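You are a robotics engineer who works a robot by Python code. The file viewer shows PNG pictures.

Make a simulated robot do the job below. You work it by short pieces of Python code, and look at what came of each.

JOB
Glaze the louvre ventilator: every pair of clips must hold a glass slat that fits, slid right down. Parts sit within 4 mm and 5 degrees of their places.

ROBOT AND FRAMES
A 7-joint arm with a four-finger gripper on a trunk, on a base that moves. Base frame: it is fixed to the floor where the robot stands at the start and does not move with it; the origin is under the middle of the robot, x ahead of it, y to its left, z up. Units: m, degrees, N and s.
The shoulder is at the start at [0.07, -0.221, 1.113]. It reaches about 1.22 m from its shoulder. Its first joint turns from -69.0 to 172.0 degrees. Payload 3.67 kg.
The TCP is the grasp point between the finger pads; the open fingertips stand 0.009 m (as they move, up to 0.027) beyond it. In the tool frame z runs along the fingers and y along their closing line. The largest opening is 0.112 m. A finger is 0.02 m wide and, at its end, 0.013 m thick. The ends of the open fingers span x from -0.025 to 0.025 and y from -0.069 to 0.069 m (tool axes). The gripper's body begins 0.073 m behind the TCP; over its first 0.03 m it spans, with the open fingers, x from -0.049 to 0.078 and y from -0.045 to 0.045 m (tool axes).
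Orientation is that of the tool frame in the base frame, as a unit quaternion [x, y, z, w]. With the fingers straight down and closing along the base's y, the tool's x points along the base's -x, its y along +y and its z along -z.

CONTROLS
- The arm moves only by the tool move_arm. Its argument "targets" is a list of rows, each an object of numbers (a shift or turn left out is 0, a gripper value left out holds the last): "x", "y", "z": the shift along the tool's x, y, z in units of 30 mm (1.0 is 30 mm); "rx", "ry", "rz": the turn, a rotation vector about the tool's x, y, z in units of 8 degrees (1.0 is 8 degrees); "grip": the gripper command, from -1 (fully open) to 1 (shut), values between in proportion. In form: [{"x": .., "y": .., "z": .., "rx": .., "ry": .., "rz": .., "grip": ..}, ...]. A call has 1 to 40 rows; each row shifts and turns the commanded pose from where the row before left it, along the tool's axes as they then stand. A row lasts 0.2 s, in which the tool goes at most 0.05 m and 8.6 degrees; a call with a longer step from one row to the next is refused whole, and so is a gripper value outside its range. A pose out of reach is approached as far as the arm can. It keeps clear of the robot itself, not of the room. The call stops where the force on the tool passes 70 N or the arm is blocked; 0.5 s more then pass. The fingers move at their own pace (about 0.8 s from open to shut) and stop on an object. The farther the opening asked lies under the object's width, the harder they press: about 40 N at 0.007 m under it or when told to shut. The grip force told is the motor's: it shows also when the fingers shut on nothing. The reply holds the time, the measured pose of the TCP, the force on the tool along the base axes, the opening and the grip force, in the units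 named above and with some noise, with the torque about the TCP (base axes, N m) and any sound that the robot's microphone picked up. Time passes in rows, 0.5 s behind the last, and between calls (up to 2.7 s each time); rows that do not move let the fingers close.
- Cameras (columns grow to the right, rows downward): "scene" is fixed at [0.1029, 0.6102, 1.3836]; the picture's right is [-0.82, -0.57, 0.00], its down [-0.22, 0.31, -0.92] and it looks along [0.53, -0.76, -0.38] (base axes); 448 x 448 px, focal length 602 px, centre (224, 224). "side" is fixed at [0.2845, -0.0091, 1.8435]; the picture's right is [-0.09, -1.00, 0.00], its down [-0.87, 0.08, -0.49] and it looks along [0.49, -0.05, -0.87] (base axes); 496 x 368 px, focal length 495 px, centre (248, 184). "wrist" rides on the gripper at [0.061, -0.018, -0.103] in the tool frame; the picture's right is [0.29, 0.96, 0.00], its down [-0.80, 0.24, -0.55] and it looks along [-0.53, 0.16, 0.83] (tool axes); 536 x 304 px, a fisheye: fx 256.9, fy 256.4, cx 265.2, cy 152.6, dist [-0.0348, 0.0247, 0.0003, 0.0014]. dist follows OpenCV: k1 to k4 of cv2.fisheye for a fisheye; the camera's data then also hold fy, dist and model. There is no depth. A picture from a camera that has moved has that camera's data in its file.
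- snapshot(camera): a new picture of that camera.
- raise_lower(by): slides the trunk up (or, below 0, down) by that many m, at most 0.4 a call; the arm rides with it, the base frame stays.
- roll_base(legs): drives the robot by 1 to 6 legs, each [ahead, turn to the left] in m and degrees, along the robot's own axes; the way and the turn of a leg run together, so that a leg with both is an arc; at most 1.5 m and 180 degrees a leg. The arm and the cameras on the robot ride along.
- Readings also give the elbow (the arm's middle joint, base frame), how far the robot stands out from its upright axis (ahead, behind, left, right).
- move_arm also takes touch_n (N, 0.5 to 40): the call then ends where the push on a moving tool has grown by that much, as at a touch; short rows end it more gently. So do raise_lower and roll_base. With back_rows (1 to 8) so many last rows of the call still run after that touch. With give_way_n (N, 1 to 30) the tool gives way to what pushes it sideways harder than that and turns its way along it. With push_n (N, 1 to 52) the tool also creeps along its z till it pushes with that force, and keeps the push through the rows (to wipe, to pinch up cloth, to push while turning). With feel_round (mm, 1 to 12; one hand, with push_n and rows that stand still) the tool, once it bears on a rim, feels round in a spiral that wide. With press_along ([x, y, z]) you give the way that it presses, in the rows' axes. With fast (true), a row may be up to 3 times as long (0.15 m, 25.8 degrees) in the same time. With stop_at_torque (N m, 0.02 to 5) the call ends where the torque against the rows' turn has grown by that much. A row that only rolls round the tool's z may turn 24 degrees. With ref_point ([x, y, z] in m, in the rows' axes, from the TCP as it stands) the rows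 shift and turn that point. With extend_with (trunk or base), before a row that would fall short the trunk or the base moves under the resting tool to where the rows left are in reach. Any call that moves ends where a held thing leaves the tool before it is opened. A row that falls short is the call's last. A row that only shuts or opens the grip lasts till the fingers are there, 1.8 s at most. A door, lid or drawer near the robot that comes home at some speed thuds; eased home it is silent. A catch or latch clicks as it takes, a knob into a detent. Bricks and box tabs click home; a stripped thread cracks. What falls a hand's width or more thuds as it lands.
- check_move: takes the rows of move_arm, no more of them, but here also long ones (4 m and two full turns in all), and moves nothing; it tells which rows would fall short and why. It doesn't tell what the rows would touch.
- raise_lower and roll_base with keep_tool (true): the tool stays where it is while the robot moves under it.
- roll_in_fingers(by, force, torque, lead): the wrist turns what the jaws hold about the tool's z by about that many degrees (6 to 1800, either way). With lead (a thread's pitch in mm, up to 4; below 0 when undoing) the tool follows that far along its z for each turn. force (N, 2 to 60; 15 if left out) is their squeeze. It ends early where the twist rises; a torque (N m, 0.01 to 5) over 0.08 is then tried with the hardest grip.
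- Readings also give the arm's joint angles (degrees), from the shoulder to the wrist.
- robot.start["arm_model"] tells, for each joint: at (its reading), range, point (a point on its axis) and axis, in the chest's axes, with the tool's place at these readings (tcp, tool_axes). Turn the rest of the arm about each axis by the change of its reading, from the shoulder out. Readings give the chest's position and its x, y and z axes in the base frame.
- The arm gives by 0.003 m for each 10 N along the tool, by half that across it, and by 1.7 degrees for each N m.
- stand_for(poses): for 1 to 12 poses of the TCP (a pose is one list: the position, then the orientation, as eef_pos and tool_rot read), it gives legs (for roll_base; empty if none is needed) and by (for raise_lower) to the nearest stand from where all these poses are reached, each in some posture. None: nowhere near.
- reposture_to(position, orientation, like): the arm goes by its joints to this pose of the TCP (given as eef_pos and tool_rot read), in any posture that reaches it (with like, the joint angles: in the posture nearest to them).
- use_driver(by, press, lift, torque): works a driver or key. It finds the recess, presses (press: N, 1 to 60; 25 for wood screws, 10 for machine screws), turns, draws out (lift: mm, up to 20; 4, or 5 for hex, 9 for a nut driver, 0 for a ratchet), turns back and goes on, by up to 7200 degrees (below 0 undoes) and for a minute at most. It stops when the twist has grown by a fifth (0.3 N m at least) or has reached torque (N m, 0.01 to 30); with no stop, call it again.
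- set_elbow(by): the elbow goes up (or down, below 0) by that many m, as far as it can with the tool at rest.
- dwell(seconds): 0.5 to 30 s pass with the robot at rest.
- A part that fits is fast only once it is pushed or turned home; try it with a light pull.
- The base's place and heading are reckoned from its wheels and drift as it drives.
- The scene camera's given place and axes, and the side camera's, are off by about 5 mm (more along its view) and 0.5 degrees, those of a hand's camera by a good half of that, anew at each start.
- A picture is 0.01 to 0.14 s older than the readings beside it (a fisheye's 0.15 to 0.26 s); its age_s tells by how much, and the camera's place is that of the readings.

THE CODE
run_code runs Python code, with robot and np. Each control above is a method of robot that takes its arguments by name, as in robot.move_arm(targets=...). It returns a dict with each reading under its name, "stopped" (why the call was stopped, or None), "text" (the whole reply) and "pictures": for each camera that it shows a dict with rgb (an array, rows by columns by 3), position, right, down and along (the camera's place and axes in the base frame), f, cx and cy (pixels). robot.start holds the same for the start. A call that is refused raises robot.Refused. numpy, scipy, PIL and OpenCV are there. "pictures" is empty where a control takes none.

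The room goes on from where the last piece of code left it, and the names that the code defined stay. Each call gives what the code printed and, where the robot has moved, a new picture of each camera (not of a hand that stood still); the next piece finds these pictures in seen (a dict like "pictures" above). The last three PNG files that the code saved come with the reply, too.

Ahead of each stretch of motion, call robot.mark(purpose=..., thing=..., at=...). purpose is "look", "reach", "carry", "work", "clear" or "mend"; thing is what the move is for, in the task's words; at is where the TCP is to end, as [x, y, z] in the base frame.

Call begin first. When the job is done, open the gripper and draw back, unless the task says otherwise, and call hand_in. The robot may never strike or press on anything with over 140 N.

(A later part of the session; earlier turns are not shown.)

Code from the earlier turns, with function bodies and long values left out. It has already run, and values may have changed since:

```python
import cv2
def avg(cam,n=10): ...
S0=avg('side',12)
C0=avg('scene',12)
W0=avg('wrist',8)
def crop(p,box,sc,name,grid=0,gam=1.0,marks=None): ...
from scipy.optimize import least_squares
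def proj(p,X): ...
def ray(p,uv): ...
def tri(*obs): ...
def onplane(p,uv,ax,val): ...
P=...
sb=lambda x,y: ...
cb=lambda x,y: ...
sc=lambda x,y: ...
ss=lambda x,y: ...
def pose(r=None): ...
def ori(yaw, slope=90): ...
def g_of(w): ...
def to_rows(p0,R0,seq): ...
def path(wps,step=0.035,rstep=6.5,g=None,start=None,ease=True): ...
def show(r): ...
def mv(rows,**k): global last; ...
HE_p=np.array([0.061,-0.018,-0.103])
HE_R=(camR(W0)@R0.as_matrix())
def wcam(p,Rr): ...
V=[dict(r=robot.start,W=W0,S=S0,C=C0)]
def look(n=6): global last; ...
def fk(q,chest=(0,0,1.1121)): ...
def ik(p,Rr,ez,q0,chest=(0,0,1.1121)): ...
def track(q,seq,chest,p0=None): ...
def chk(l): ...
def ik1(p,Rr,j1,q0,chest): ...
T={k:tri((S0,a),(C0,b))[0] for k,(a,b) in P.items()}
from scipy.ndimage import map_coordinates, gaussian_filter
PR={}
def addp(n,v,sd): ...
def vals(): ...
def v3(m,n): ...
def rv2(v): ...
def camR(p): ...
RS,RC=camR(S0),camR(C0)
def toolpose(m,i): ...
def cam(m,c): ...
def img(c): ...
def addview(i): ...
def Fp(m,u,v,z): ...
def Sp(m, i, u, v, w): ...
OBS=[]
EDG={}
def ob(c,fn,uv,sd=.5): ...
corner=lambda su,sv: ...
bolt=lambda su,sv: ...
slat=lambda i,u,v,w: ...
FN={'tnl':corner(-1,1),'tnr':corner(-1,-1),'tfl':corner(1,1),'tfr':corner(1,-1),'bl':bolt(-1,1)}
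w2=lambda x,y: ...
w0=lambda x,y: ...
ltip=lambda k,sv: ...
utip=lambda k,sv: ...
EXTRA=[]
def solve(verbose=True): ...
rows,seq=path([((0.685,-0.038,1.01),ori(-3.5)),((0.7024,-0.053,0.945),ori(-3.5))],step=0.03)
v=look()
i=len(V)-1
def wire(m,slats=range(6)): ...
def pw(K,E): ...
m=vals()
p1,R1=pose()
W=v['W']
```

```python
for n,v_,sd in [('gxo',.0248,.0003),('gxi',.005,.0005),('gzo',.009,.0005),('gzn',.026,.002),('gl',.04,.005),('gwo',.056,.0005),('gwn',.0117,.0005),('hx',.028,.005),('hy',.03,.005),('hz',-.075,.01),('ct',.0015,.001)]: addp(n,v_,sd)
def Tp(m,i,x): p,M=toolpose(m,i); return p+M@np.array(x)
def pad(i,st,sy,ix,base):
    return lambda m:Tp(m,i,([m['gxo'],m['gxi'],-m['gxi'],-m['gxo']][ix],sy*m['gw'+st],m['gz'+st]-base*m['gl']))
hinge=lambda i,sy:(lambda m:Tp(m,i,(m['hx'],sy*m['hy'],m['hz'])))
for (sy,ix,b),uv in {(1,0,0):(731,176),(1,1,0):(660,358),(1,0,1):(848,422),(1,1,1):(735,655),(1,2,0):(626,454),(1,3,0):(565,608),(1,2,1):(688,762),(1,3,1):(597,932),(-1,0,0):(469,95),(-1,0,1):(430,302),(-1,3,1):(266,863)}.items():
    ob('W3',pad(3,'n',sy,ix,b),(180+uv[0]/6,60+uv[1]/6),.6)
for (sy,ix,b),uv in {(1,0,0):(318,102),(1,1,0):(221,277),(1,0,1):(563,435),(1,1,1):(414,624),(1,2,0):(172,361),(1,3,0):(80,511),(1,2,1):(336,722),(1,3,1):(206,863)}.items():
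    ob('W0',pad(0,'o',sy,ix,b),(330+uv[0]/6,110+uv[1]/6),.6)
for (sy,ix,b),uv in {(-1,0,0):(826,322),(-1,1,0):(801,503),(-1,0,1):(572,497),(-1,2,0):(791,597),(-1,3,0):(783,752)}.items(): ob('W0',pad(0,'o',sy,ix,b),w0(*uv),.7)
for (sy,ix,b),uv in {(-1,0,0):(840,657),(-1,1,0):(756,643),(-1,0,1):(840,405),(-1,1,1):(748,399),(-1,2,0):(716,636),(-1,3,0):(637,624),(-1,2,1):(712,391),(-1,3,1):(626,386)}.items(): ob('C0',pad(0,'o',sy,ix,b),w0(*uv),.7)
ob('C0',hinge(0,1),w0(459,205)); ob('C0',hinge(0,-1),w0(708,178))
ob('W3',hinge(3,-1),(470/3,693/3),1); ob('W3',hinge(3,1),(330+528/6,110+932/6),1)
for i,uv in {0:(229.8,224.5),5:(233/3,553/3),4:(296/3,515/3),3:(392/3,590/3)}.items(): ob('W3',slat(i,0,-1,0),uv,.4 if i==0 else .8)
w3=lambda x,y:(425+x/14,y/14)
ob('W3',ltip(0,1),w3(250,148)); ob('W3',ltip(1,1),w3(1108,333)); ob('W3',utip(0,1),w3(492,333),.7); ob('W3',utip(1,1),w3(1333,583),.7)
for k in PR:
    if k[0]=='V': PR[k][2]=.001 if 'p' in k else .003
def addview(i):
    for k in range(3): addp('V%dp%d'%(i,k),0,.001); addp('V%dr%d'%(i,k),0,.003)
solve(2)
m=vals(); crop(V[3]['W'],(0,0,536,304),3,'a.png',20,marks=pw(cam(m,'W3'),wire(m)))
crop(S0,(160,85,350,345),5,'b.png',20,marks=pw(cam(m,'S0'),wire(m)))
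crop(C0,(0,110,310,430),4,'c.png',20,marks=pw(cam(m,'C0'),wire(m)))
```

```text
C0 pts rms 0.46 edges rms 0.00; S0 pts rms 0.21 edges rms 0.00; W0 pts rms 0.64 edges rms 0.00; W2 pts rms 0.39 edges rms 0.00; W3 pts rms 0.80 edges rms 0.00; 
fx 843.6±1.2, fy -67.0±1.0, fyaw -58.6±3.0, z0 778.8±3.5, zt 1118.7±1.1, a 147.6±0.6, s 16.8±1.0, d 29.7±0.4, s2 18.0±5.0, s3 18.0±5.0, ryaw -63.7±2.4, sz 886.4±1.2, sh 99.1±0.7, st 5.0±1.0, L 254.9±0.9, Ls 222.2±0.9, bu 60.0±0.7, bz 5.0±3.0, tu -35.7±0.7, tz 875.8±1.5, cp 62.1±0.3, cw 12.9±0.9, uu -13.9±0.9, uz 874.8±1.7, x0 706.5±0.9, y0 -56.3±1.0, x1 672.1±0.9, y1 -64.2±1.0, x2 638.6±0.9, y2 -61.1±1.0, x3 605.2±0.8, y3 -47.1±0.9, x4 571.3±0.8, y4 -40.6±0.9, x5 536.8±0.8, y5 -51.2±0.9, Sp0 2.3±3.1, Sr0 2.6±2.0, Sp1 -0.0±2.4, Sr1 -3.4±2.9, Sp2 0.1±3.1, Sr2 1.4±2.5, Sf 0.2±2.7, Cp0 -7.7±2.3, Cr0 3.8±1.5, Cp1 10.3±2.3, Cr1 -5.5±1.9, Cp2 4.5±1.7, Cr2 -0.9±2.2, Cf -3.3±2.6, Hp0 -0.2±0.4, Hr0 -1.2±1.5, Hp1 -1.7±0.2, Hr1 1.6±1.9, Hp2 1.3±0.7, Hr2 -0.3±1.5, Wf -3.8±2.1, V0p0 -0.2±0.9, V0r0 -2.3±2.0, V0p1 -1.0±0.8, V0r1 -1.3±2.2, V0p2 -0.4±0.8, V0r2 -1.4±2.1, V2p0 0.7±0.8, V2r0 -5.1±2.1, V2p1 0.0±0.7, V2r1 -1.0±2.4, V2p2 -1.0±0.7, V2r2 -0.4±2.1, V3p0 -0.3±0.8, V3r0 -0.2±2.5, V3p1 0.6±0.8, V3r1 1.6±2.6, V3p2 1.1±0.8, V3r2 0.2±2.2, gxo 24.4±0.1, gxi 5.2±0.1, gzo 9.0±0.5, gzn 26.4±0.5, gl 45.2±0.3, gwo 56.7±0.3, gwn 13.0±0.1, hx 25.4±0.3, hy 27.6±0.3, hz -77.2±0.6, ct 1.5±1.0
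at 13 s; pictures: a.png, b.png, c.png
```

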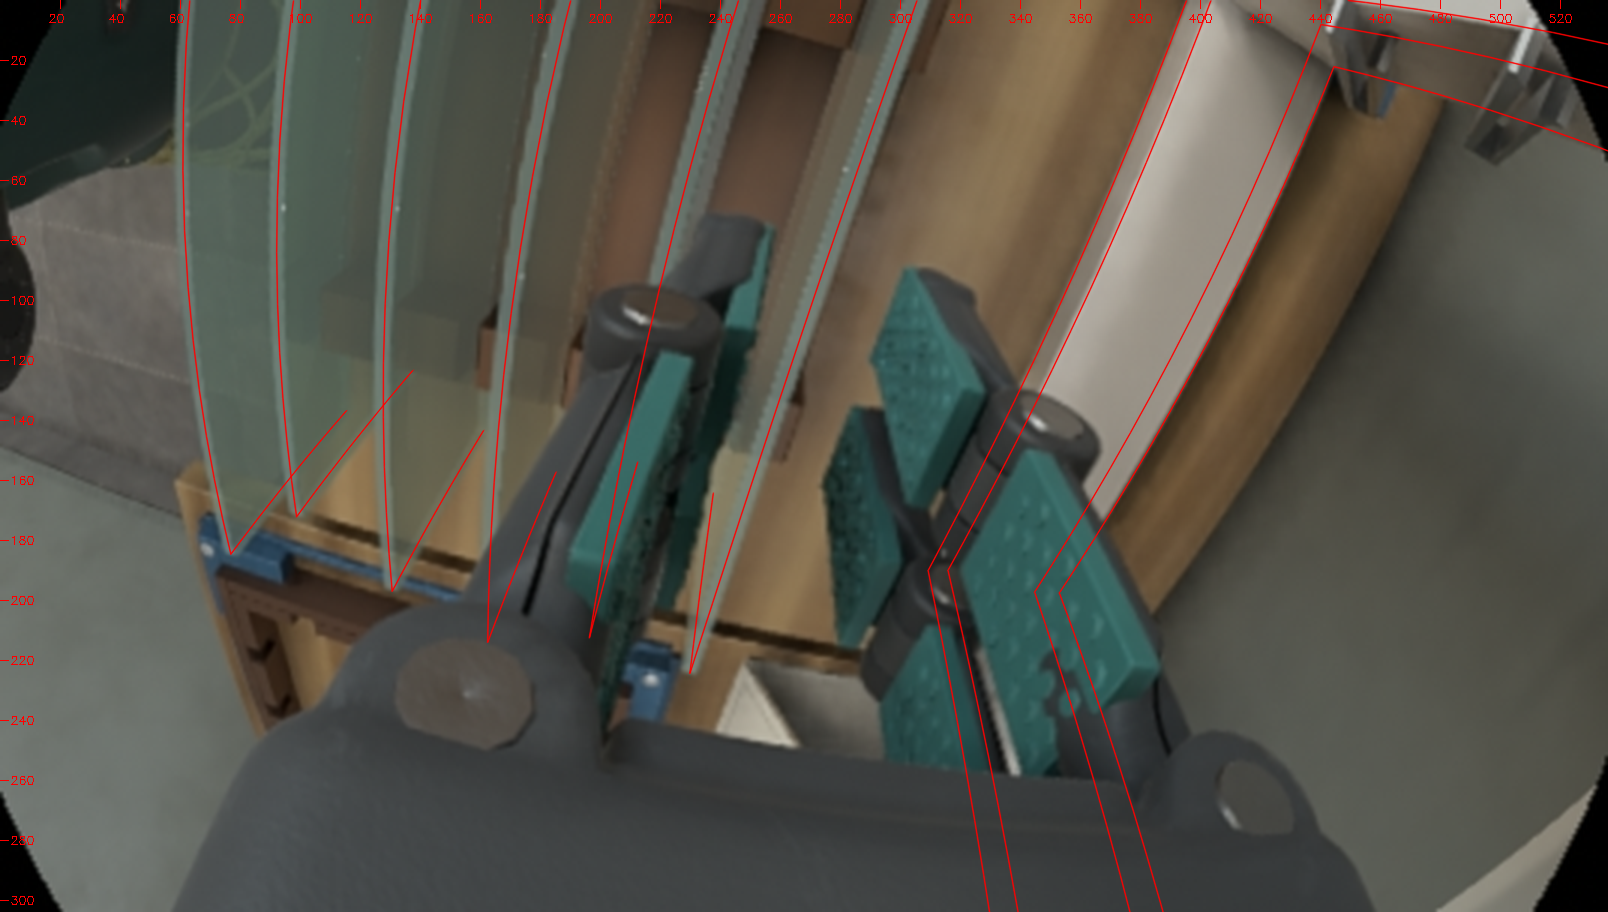

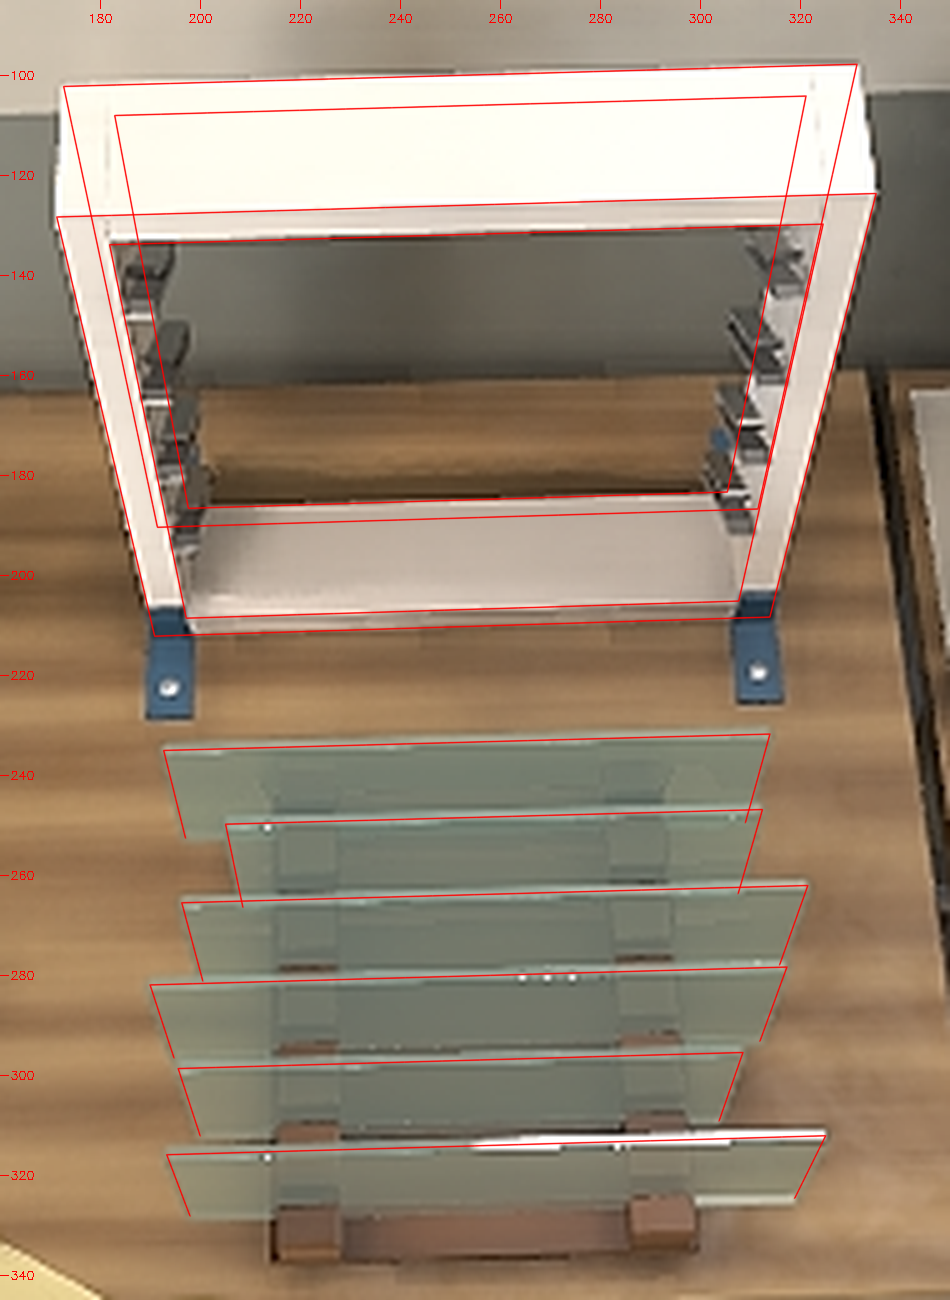

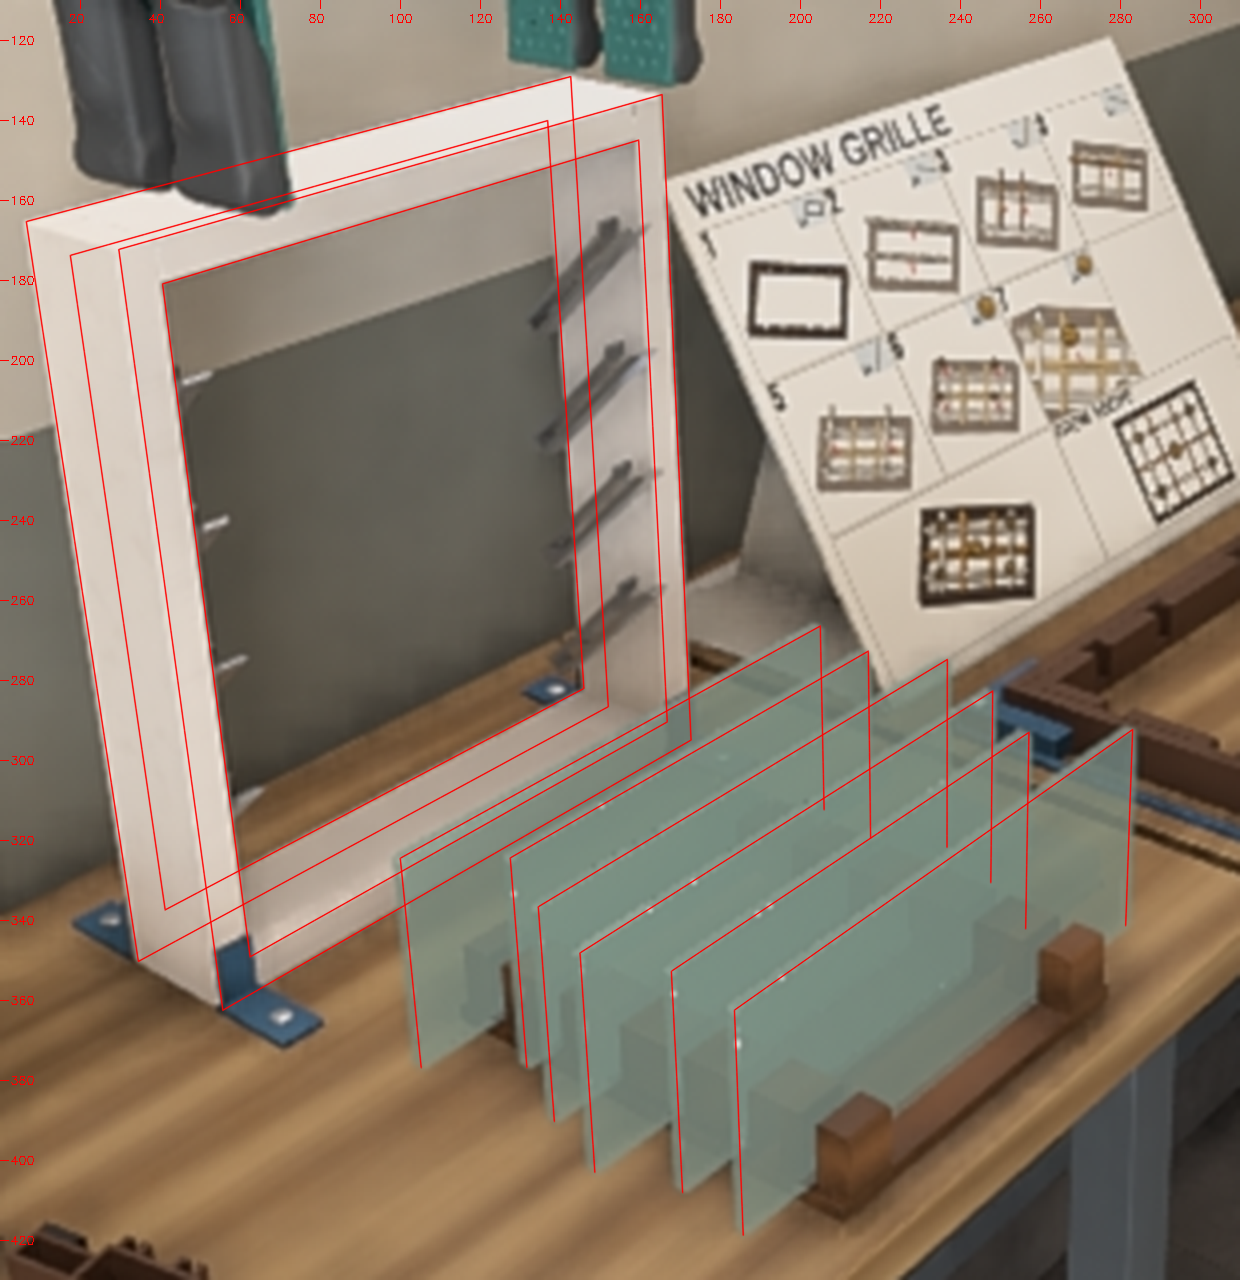

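```python
# mask of the hand in the wrist picture (narrow or shut fingers)
HM=np.zeros((304,536),np.uint8)
cv2.fillPoly(HM,[np.array(x,np.int32) for x in ([(50,304),(78,240),(112,208),(150,194),(190,120),(192,95),(218,88),(230,67),(262,70),(245,150),(222,215),(215,236),(290,245),(270,165),(282,130),(298,84),(326,90),(345,124),(372,140),(368,168),(400,236),(425,245),(470,304)],)],1)
def edge(key,c,A,B,t0=.05,t1=.95,n=14,sd=.5,rng=2.0,mask=True,ch=None,sign=0):
    m=vals(); K=cam(m,c); I=img(c)['f32']; t=np.linspace(t0,t1,n); a,b=A(m),B(m)
    X=np.outer(1-t,a)+np.outer(t,b); uv=proj(K,X); d=proj(K,X+(b-a)*1e-3)-uv; d/=np.linalg.norm(d,axis=1)[:,None]; nn=np.c_[-d[:,1],d[:,0]]
    s=np.arange(-rng-2,rng+2.01,.125); keep=[];U=[]
    for j in range(n):
        u,v_=uv[j]
        if not(4<u<I.shape[1]-4 and 3<v_<I.shape[0]-3): continue
        if c[0]=='W' and ((mask and HM[int(v_),int(u)]) or np.hypot(u-265,v_-152)>280): continue
        pr=0
        for l in(-2,-1,0,1,2):
            q=uv[j]+np.outer(s,nn[j])+l*d[j]-.5
            pr=pr+np.array([map_coordinates(I[...,k],[q[:,1],q[:,0]],order=1,mode='nearest') for k in range(3)])/5
        if ch is not None: pr=(np.array(ch)@pr)[None]
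        g=gaussian_filter(pr,(0,4),order=(0,1))*8
        g=np.linalg.norm(g,axis=0) if not sign else sign*g.mean(0)
        ok=np.abs(s)<=rng; k=np.argmax(np.where(ok,g,-1e9))
        if abs(s[k])>=rng-.1 or g[k]<3: continue
        o=s[k]+.125*.5*(g[k-1]-g[k+1])/(g[k-1]-2*g[k]+g[k+1]); keep.append(j); U.append(uv[j]+o*nn[j])
    EDG.pop((c,key),None)
    if len(keep)>=2:
        EDG[(c,key)]=(c,A,B,t[keep],np.array(U),nn[keep],sd); r=((np.array(U)-uv[keep])*nn[keep]).sum(1); return '%s %s n%d %.2f/%.2f'%(c,key,len(keep),r.mean(),r.std())
    return '%s %s none'%(c,key)
def FP(su,sv,inner,top): return lambda m:Fp(m,su*m['d'],sv*(m['a']-inner*m['s']),(m['zt']-inner*m['s2']) if top else m['z0']+inner*m['s3'])
def vert(c,su,sv,inner,**k): return edge(('v',su,sv,inner),c,FP(su,sv,inner,0),FP(su,sv,inner,1),**{**dict(t0=.13),**k})
def hori(c,su,inner,top,**k): return edge(('h',su,inner,top),c,FP(su,1,inner,top),FP(su,-1,inner,top),**k)
def static_edges():
    o=[]
    o+=[vert('S0',-1,sv,inn) for sv,inn in((1,0),(-1,0))]+[vert('S0',-1,1,1,sd=.8),hori('S0',1,0,1),hori('S0',-1,1,1),hori('S0',1,1,0),hori('S0',-1,0,1,sd=.8)]
    o+=[vert('C0',1,1,0,t1=.7),vert('C0',-1,1,1),vert('C0',-1,-1,0,t1=.8),vert('C0',-1,-1,1,sd=.8),vert('C0',1,-1,1,sd=.8),hori('C0',-1,1,1,t1=.8),hori('C0',1,1,0,t0=.25),hori('C0',1,0,1,t0=.5),hori('C0',-1,0,1,t0=.4,sd=.8)]
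    o+=[vert('W2',-1,1,1,n=24),hori('W2',1,1,0,n=24),hori('W2',-1,0,0,n=24,sd=.8),hori('W2',1,1,1,n=24),hori('W2',1,0,1,n=24),hori('W2',-1,0,1,n=24)]
    EDG.pop(('W2',('h',1,1,1)),None); o+=[hori('W2',-1,1,1,n=24)]
    o+=[hori('W3',1,1,0,n=24,rng=3),hori('W3',-1,1,0,n=24,rng=3),hori('W3',-1,0,0,n=24,rng=3),vert('W3',-1,1,1,t0=.28,t1=.42,n=6,rng=3)]
    o+=[hori('W0',1,0,1,t0=.4,mask=False),hori('W0',-1,0,1,t0=.4,mask=False),vert('W0',-1,-1,0,t0=.4,t1=.9,mask=False)]
    for i in range(6):
        for u in(-1,1):
            o+=[edge(('st',i,u),'W3',slat(i,u,1,0),slat(i,u,-1,0),sd=.8,rng=2.2)]
        for sv in(-1,1): o+=[edge(('se',i,sv),'S0',slat(i,-1,sv,0),slat(i,-1,sv,1),t0=.1,t1=.6,n=5,ch=(-1,1,0),sd=.6)]
    return o
o=static_edges(); solve(0); o=static_edges(); solve(1); print(' | '.join(o))
```

```text
C0 pts rms 0.49 edges rms 0.25; S0 pts rms 0.24 edges rms 0.17; W0 pts rms 0.67 edges rms 0.23; W2 pts rms 0.44 edges rms 0.19; W3 pts rms 0.82 edges rms 0.16; 
fx 843.5±1.1, fy -67.3±1.0, fyaw -62.5±2.2, z0 778.6±1.7, zt 1118.2±1.0, a 147.8±0.4, s 17.6±0.2, d 30.2±0.1, s2 17.0±0.2, s3 16.9±0.4, ryaw -63.5±2.2, sz 886.1±1.2, sh 98.9±0.7, st 5.0±0.1, L 255.5±0.8, Ls 222.8±0.8, bu 60.0±0.5, bz 4.5±0.8, tu -36.6±0.5, tz 875.7±1.4, cp 62.1±0.3, cw 12.2±0.2, uu -14.8±0.7, uz 874.6±1.5, x0 706.4±0.8, y0 -56.6±0.9, x1 671.7±0.8, y1 -64.4±0.9, x2 638.0±0.7, y2 -61.3±0.9, x3 604.8±0.7, y3 -47.2±0.9, x4 571.0±0.7, y4 -40.9±0.8, x5 536.4±0.8, y5 -51.5±0.9, Sp0 0.3±2.1, Sr0 2.9±1.4, Sp1 -0.5±1.8, Sr1 -5.1±1.5, Sp2 -0.6±2.7, Sr2 1.3±2.2, Sf 1.1±2.6, Cp0 -7.1±2.2, Cr0 4.3±1.1, Cp1 10.9±2.2, Cr1 -4.9±1.4, Cp2 5.2±1.5, Cr2 -2.6±2.0, Cf -3.8±2.5, Hp0 -0.1±0.4, Hr0 -0.9±1.3, Hp1 -1.7±0.2, Hr1 2.0±1.7, Hp2 1.1±0.7, Hr2 -0.3±1.5, Wf -2.0±1.7, gxo 24.4±0.1, gxi 5.2±0.1, gzo 9.0±0.5,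 gzn 26.4±0.5, gl 45.2±0.3, gwo 56.7±0.3, gwn 13.0±0.1, hx 25.4±0.3, hy 27.7±0.2, hz -77.3±0.6, ct 1.5±1.0
S0 ('v', -1, 1, 0) n14 -0.04/0.04 | S0 ('v', -1, -1, 0) n14 -0.00/0.03 | S0 ('v', -1, 1, 1) n14 -0.01/0.06 | S0 ('h', 1, 0, 1) n14 0.09/0.19 | S0 ('h', -1, 1, 1) n14 -0.08/0.17 | S0 ('h', 1, 1, 0) n14 -0.01/0.15 | S0 ('h', -1, 0, 1) n14 0.02/0.21 | C0 ('v', 1, 1, 0) n14 -0.03/0.05 | C0 ('v', -1, 1, 1) n14 -0.16/0.08 | C0 ('v', -1, -1, 0) n14 0.03/0.15 | C0 ('v', -1, -1, 1) n14 -0.51/0.16 | C0 ('v', 1, -1, 1) n11 0.27/0.18 | C0 ('h', -1, 1, 1) n14 0.13/0.06 | C0 ('h', 1, 1, 0) n14 -0.05/0.07 | C0 ('h', 1, 0, 1) n14 -0.09/0.04 | C0 ('h', -1, 0, 1) n14 0.26/0.05 | W2 ('v', -1, 1, 1) n24 0.03/0.10 | W2 ('h', 1, 1, 0) n16 0.08/0.03 | W2 ('h', -1, 0, 0) n13 0.17/0.30 | W2 ('h', 1, 1, 1) none | W2 ('h', 1, 0, 1) n12 -0.22/0.03 | W2 ('h', -1, 0, 1) n11 0.18/0.04 | W2 ('h', -1, 1, 1) n11 -0.06/0.07 | W3 ('h', 1, 1, 0) n20 -0.02/0.04 | W3 ('h', -1, 1, 0) n15 0.04/0.06 | W3 ('h', -1, 0, 0) n14 -0.03/0.06 | W3 ('v', -1, 1, 1) n4 0.08/0.07 | W0 ('h', 1, 0, 1) n14 -0.11/0.03 | W0 ('h', -1, 0, 1) n14 0.06/0.04 | W0 ('v', -1, -1, 0) n14 0.17/0.34 | W3 ('st', 0, -1) n11 0.02/0.37 | W3 ('st', 0, 1) n11 -0.01/0.07 | S0 ('se', 0, -1) n5 -0.23/0.10 | S0 ('se', 0, 1) n5 0.16/0.01 | W3 ('st', 1, -1) n4 -0.04/0.09 | W3 ('st', 1, 1) n3 0.08/0.08 | S0 ('se', 1, -1) n5 -0.03/0.07 | S0 ('se', 1, 1) n5 0.16/0.05 | W3 ('st', 2, -1) n8 0.05/0.26 | W3 ('st', 2, 1) n8 0.08/0.11 | S0 ('se', 2, -1) n5 -0.19/0.03 | S0 ('se', 2, 1) n5 0.21/0.04 | W3 ('st', 3, -1) n10 -0.06/0.14 | W3 ('st', 3, 1) n10 0.11/0.14 | S0 ('se', 3, -1) n5 -0.15/0.12 | S0 ('se', 3, 1) n5 0.27/0.03 | W3 ('st', 4, -1) n10 -0.10/0.11 | W3 ('st', 4, 1) n10 0.02/0.22 | S0 ('se', 4, -1) n5 -0.18/0.07 | S0 ('se', 4, 1) n5 0.17/0.05 |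 W3 ('st', 5, -1) n10 0.07/0.08 | W3 ('st', 5, 1) n10 0.02/0.10 | S0 ('se', 5, -1) n5 -0.20/0.05 | S0 ('se', 5, 1) n5 0.05/0.03
at 13 s; pictures: none, as the robot has not moved
```

```python
for n,v_,sd in [('cz',.848,.01),('al',.785,.1),('g',.004,.002),('e1',.048,.01),('el',-.04,.01),('eu',-.022,.01)]: addp(n,v_,sd)
PR['ct']=[.002,.002,.001]
def Cp(m,k,e,n,v):
    c,s=np.cos(m['al']),np.sin(m['al']); return Fp(m,e*c+n*s,v,m['cz']+k*m['cp']-e*s+n*c)
def CP(k,sv,e,n,inner=1): # n: -2 lower outer,-1 lower inner,1,2
    return lambda m:Cp(m,k,{'stop':m['e1'],'end':m['e1']+m['ct'],'l':m['el'],'u':m['eu']}[e],np.sign(n)*(m['g']+(abs(n)-1)*m['ct']),sv*(m['a']-m['s']-inner*m['cw']))
for (k,e,n),uv in {(1,'end',-2):(884,678),(1,'end',2):(1035,773),(1,'l',-1):(1165,405),(1,'stop',-1):(930,700),(1,'stop',1):(1005,742),(1,'u',2):(1280,588),(0,'end',-2):(345,500),(0,'end',2):(500,557),(0,'l',-1):(325,215),(0,'u',1):(432,318)}.items(): ob('W3',CP(k,1,e,n),w3(*uv),.8)
for k,uv in {3:(112,515),2:(140,985)}.items(): ob('C0',CP(k,-1,'end',2),(125+uv[0]/16,158+uv[1]/16),.6)
for k,uv in {2:(188,320),1:(160,503),0:(130,665)}.items(): ob('S0',CP(k,-1,'end',2),ss(*uv),.6)
solve(0)
def clip_edges():
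    o=[]
    for k in range(4):
        o+=[edge(('cu',k),'C0',CP(k,-1,'u',2),CP(k,-1,'end',2),t0=.1,t1=.55,n=5,rng=1.5),edge(('cl',k),'C0',CP(k,-1,'l',-2,0),CP(k,-1,'end',-2,0),t0=.2,t1=.8,n=5,rng=1.5)]
    o+=[edge(('cu',1),'W3',CP(1,1,'u',2),CP(1,1,'end',2),n=6,t0=.1,t1=.85,rng=1.5),edge(('cl',1),'W3',CP(1,1,'l',-2),CP(1,1,'end',-2),n=6,t0=.1,t1=.85,rng=1.5)]
    return o
print(clip_edges()); solve(2)
def cwire(m,ks=range(4),svs=(1,-1)):
    E=[]
    for k in ks:
        for sv in svs:
            for c in ([ltip(k,sv),CP(k,sv,'l',-1),CP(k,sv,'stop',-1),CP(k,sv,'stop',1),CP(k,sv,'u',1),utip(k,sv)],[CP(k,sv,'l',-2),CP(k,sv,'end',-2),CP(k,sv,'end',2),CP(k,sv,'u',2)]):
                E+=[(c[j](m),c[j+1](m)) for j in range(len(c)-1)]
    return E
m=vals()
crop(V[3]['W'],(425,0,536,65),14,'a.png',10,gam=.7,marks=pw(cam(m,'W3'),cwire(m,(0,1),(1,))))
crop(C0,(125,158,170,228),16,'b.png',5,marks=pw(cam(m,'C0'),cwire(m)))
crop(W0,(20,130,75,190),16,'c.png',5,marks=pw(cam(m,'W0'),cwire(m)))
```

```text
["C0 ('cu', 0) n5 0.01/0.67", "C0 ('cl', 0) n5 -0.70/0.18", "C0 ('cu', 1) n5 -0.27/0.05", "C0 ('cl', 1) n5 0.18/0.37", "C0 ('cu', 2) n5 -0.23/0.04", "C0 ('cl', 2) n5 -0.27/0.61", "C0 ('cu', 3) n4 -0.23/0.05", "C0 ('cl', 3) n5 -0.54/0.16", "W3 ('cu', 1) n6 -0.05/0.04", "W3 ('cl', 1) n2 1.02/0.12"]
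C0 pts rms 0.50 edges rms 0.32; S0 pts rms 0.23 edges rms 0.17; W0 pts rms 0.67 edges rms 0.23; W2 pts rms 0.43 edges rms 0.18; W3 pts rms 0.78 edges rms 0.16; 
fx 843.6±1.0, fy -67.4±1.0, fyaw -63.0±2.2, z0 778.6±1.6, zt 1118.3±1.0, a 147.8±0.4, s 17.6±0.2, d 30.2±0.1, s2 17.1±0.2, s3 16.9±0.4, ryaw -63.6±2.2, sz 886.2±1.1, sh 98.9±0.7, st 5.0±0.1, L 255.5±0.8, Ls 222.8±0.8, bu 60.1±0.5, bz 4.6±0.8, tu -36.7±0.4, tz 876.0±1.4, cp 61.9±0.2, cw 12.2±0.2, uu -14.9±0.7, uz 874.9±1.5, x0 706.4±0.8, y0 -56.7±0.9, x1 671.7±0.8, y1 -64.4±0.9, x2 638.0±0.7, y2 -61.4±0.9, x3 604.8±0.7, y3 -47.3±0.8, x4 571.1±0.7, y4 -41.0±0.8, x5 536.4±0.8, y5 -51.6±0.9, Sp0 0.4±2.1, Sr0 3.0±1.3, Sp1 -0.7±1.8, Sr1 -5.0±1.4, Sp2 -0.4±2.7, Sr2 1.2±2.2, Sf 1.2±2.6, Cp0 -7.3±2.2, Cr0 3.8±1.1, Cp1 11.0±2.2, Cr1 -5.1±1.4, Cp2 4.8±1.5, Cr2 -2.4±2.0, Cf -3.7±2.5, Hp0 -0.0±0.4, Hr0 -0.8±1.3, Hp1 -1.7±0.2, Hr1 1.7±1.7, Hp2 1.0±0.7, Hr2 -0.1±1.5, Wf -1.6±1.7, V0p0 -0.1±0.8, V0r0 -2.8±1.9, V0p1 -1.2±0.8, V0r1 0.3±2.0, V0p2 -0.3±0.8, V0r2 -1.7±1.9, V2p0 0.6±0.7, V2r0 -4.6±1.8, V2p1 0.1±0.7, V2r1 -0.8±1.8, V2p2 -1.0±0.6, V2r2 -0.2±2.0, V3p0 -0.3±0.7, V3r0 -2.6±2.0, V3p1 0.7±0.7, V3r1 2.6±1.7, V3p2 1.1±0.8, V3r2 0.4±1.9, gxo 24.4±0.1, gxi 5.2±0.1, gzo 9.0±0.5, gzn 26.4±0.5, gl 45.2±0.3, gwo 56.7±0.3, gwn 13.0±0.1, hx 25.4±0.3, hy 27.7±0.2, hz -77.3±0.6, ct 2.9±0.3, cz 848.9±1.4, al 785.6±4.4, g 3.1±0.3, e1 48.4±1.2, el -38.5±1.6, eu -23.7±1.7
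at 13 s; pictures: a.png, b.png, c.png
```

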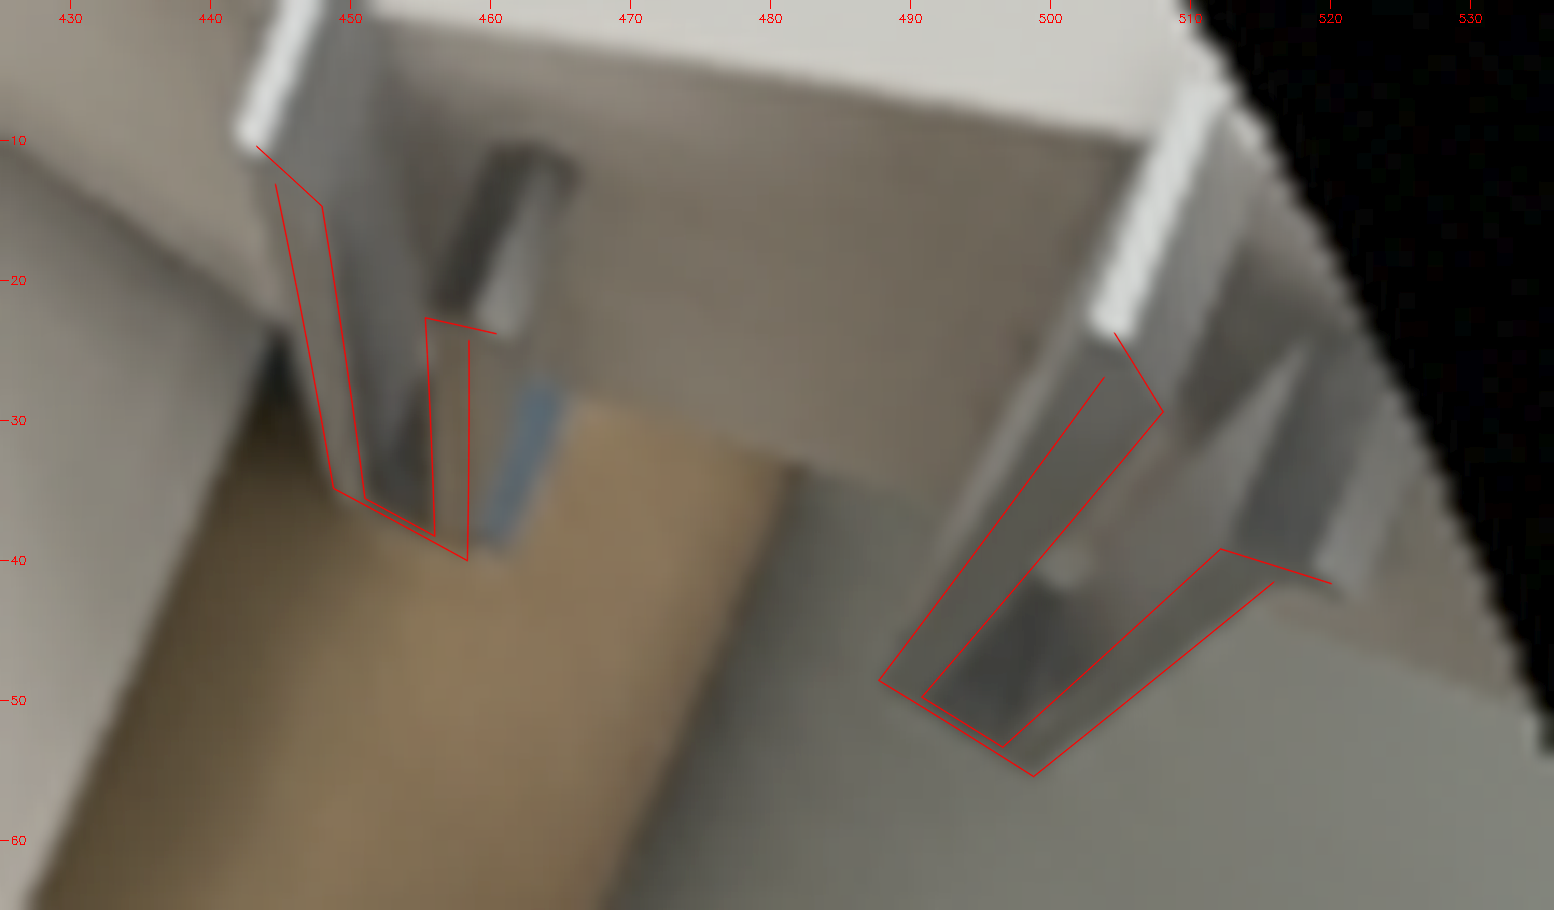

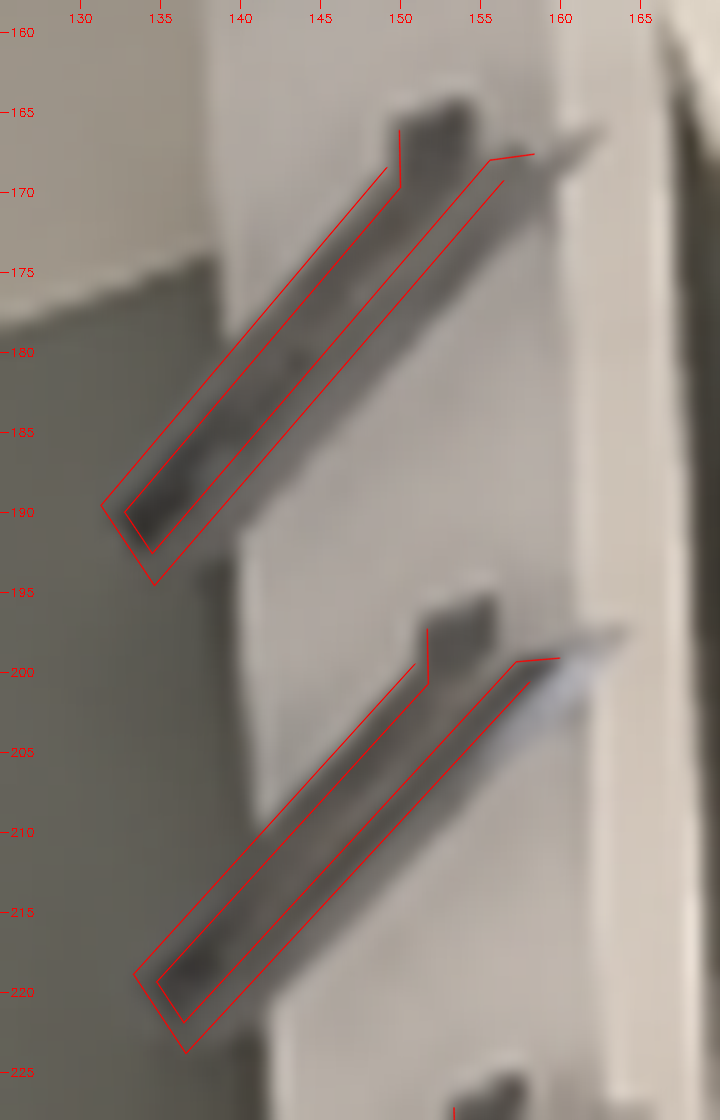

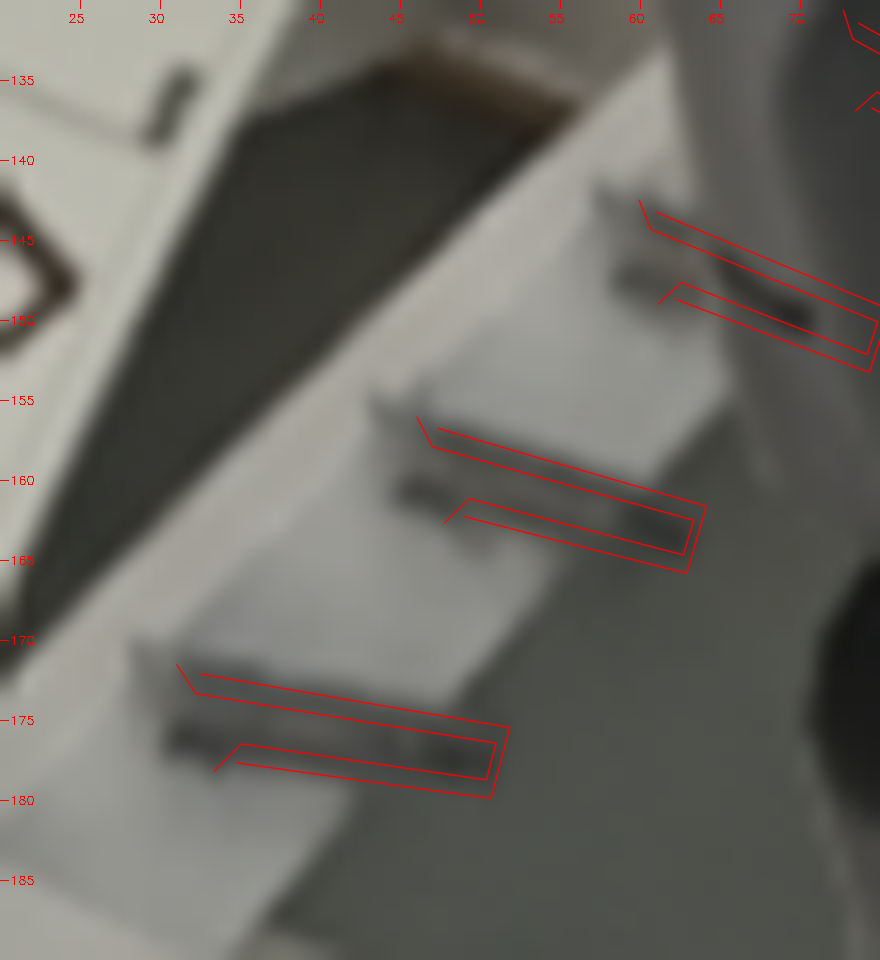

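```python
YAW=-3.63
robot.mark(purpose='reach',thing='glass slat (farthest long one in the rack)',at=[0.7066,-0.0572,0.8885])
rows,seq=path([((0.7066,-0.0572,0.8885),ori(YAW))],step=0.015)
mv(rows)
v=look(); i=len(V)-1; addview(i); c='W%d'%i
def wedges(c,slats,rng=2.5):
    o=[hori(c,1,1,0,n=24,rng=rng),hori(c,-1,1,0,n=24,rng=rng),hori(c,-1,0,0,n=24,rng=rng)]
    for j in slats:
        for u in(-1,1): o+=[edge(('st',j,u),c,slat(j,u,1,0),slat(j,u,-1,0),sd=.8,rng=rng,n=20)]
    return o
m=vals(); crop(v['W'],(0,0,536,304),3,'a.png',20,marks=pw(cam(m,c),wire(m)))
crop(v['C'],(110,180,260,360),6,'b.png',10)
p1,R1=pose(); W=v['W']
print(R1.inv().apply(W['position']-p1),camR(W)@R1.as_matrix())
```

```text
t 14.9 stopped None pos [ 0.7063 -0.0577  0.8896] yaw -3.56 roll 0.24 slope 90.09
 F [-0.5, 0.4, 0.3] T [-0.01, -0.01, -0.02] w 0.0234 gf 0.1 q [159.6, 7.1, 27.3, 88.4, -15.4, -76.7, 121.2] elbow [0.2794, -0.27, 1.1891]
[ 0.0618 -0.0186 -0.1053] [[ 0.2881  0.9576  0.    ]
 [-0.7977  0.24   -0.5533]
 [-0.5298  0.1593  0.833 ]]
at 15 s; pictures: scene, wrist, side, a.png, b.png
```

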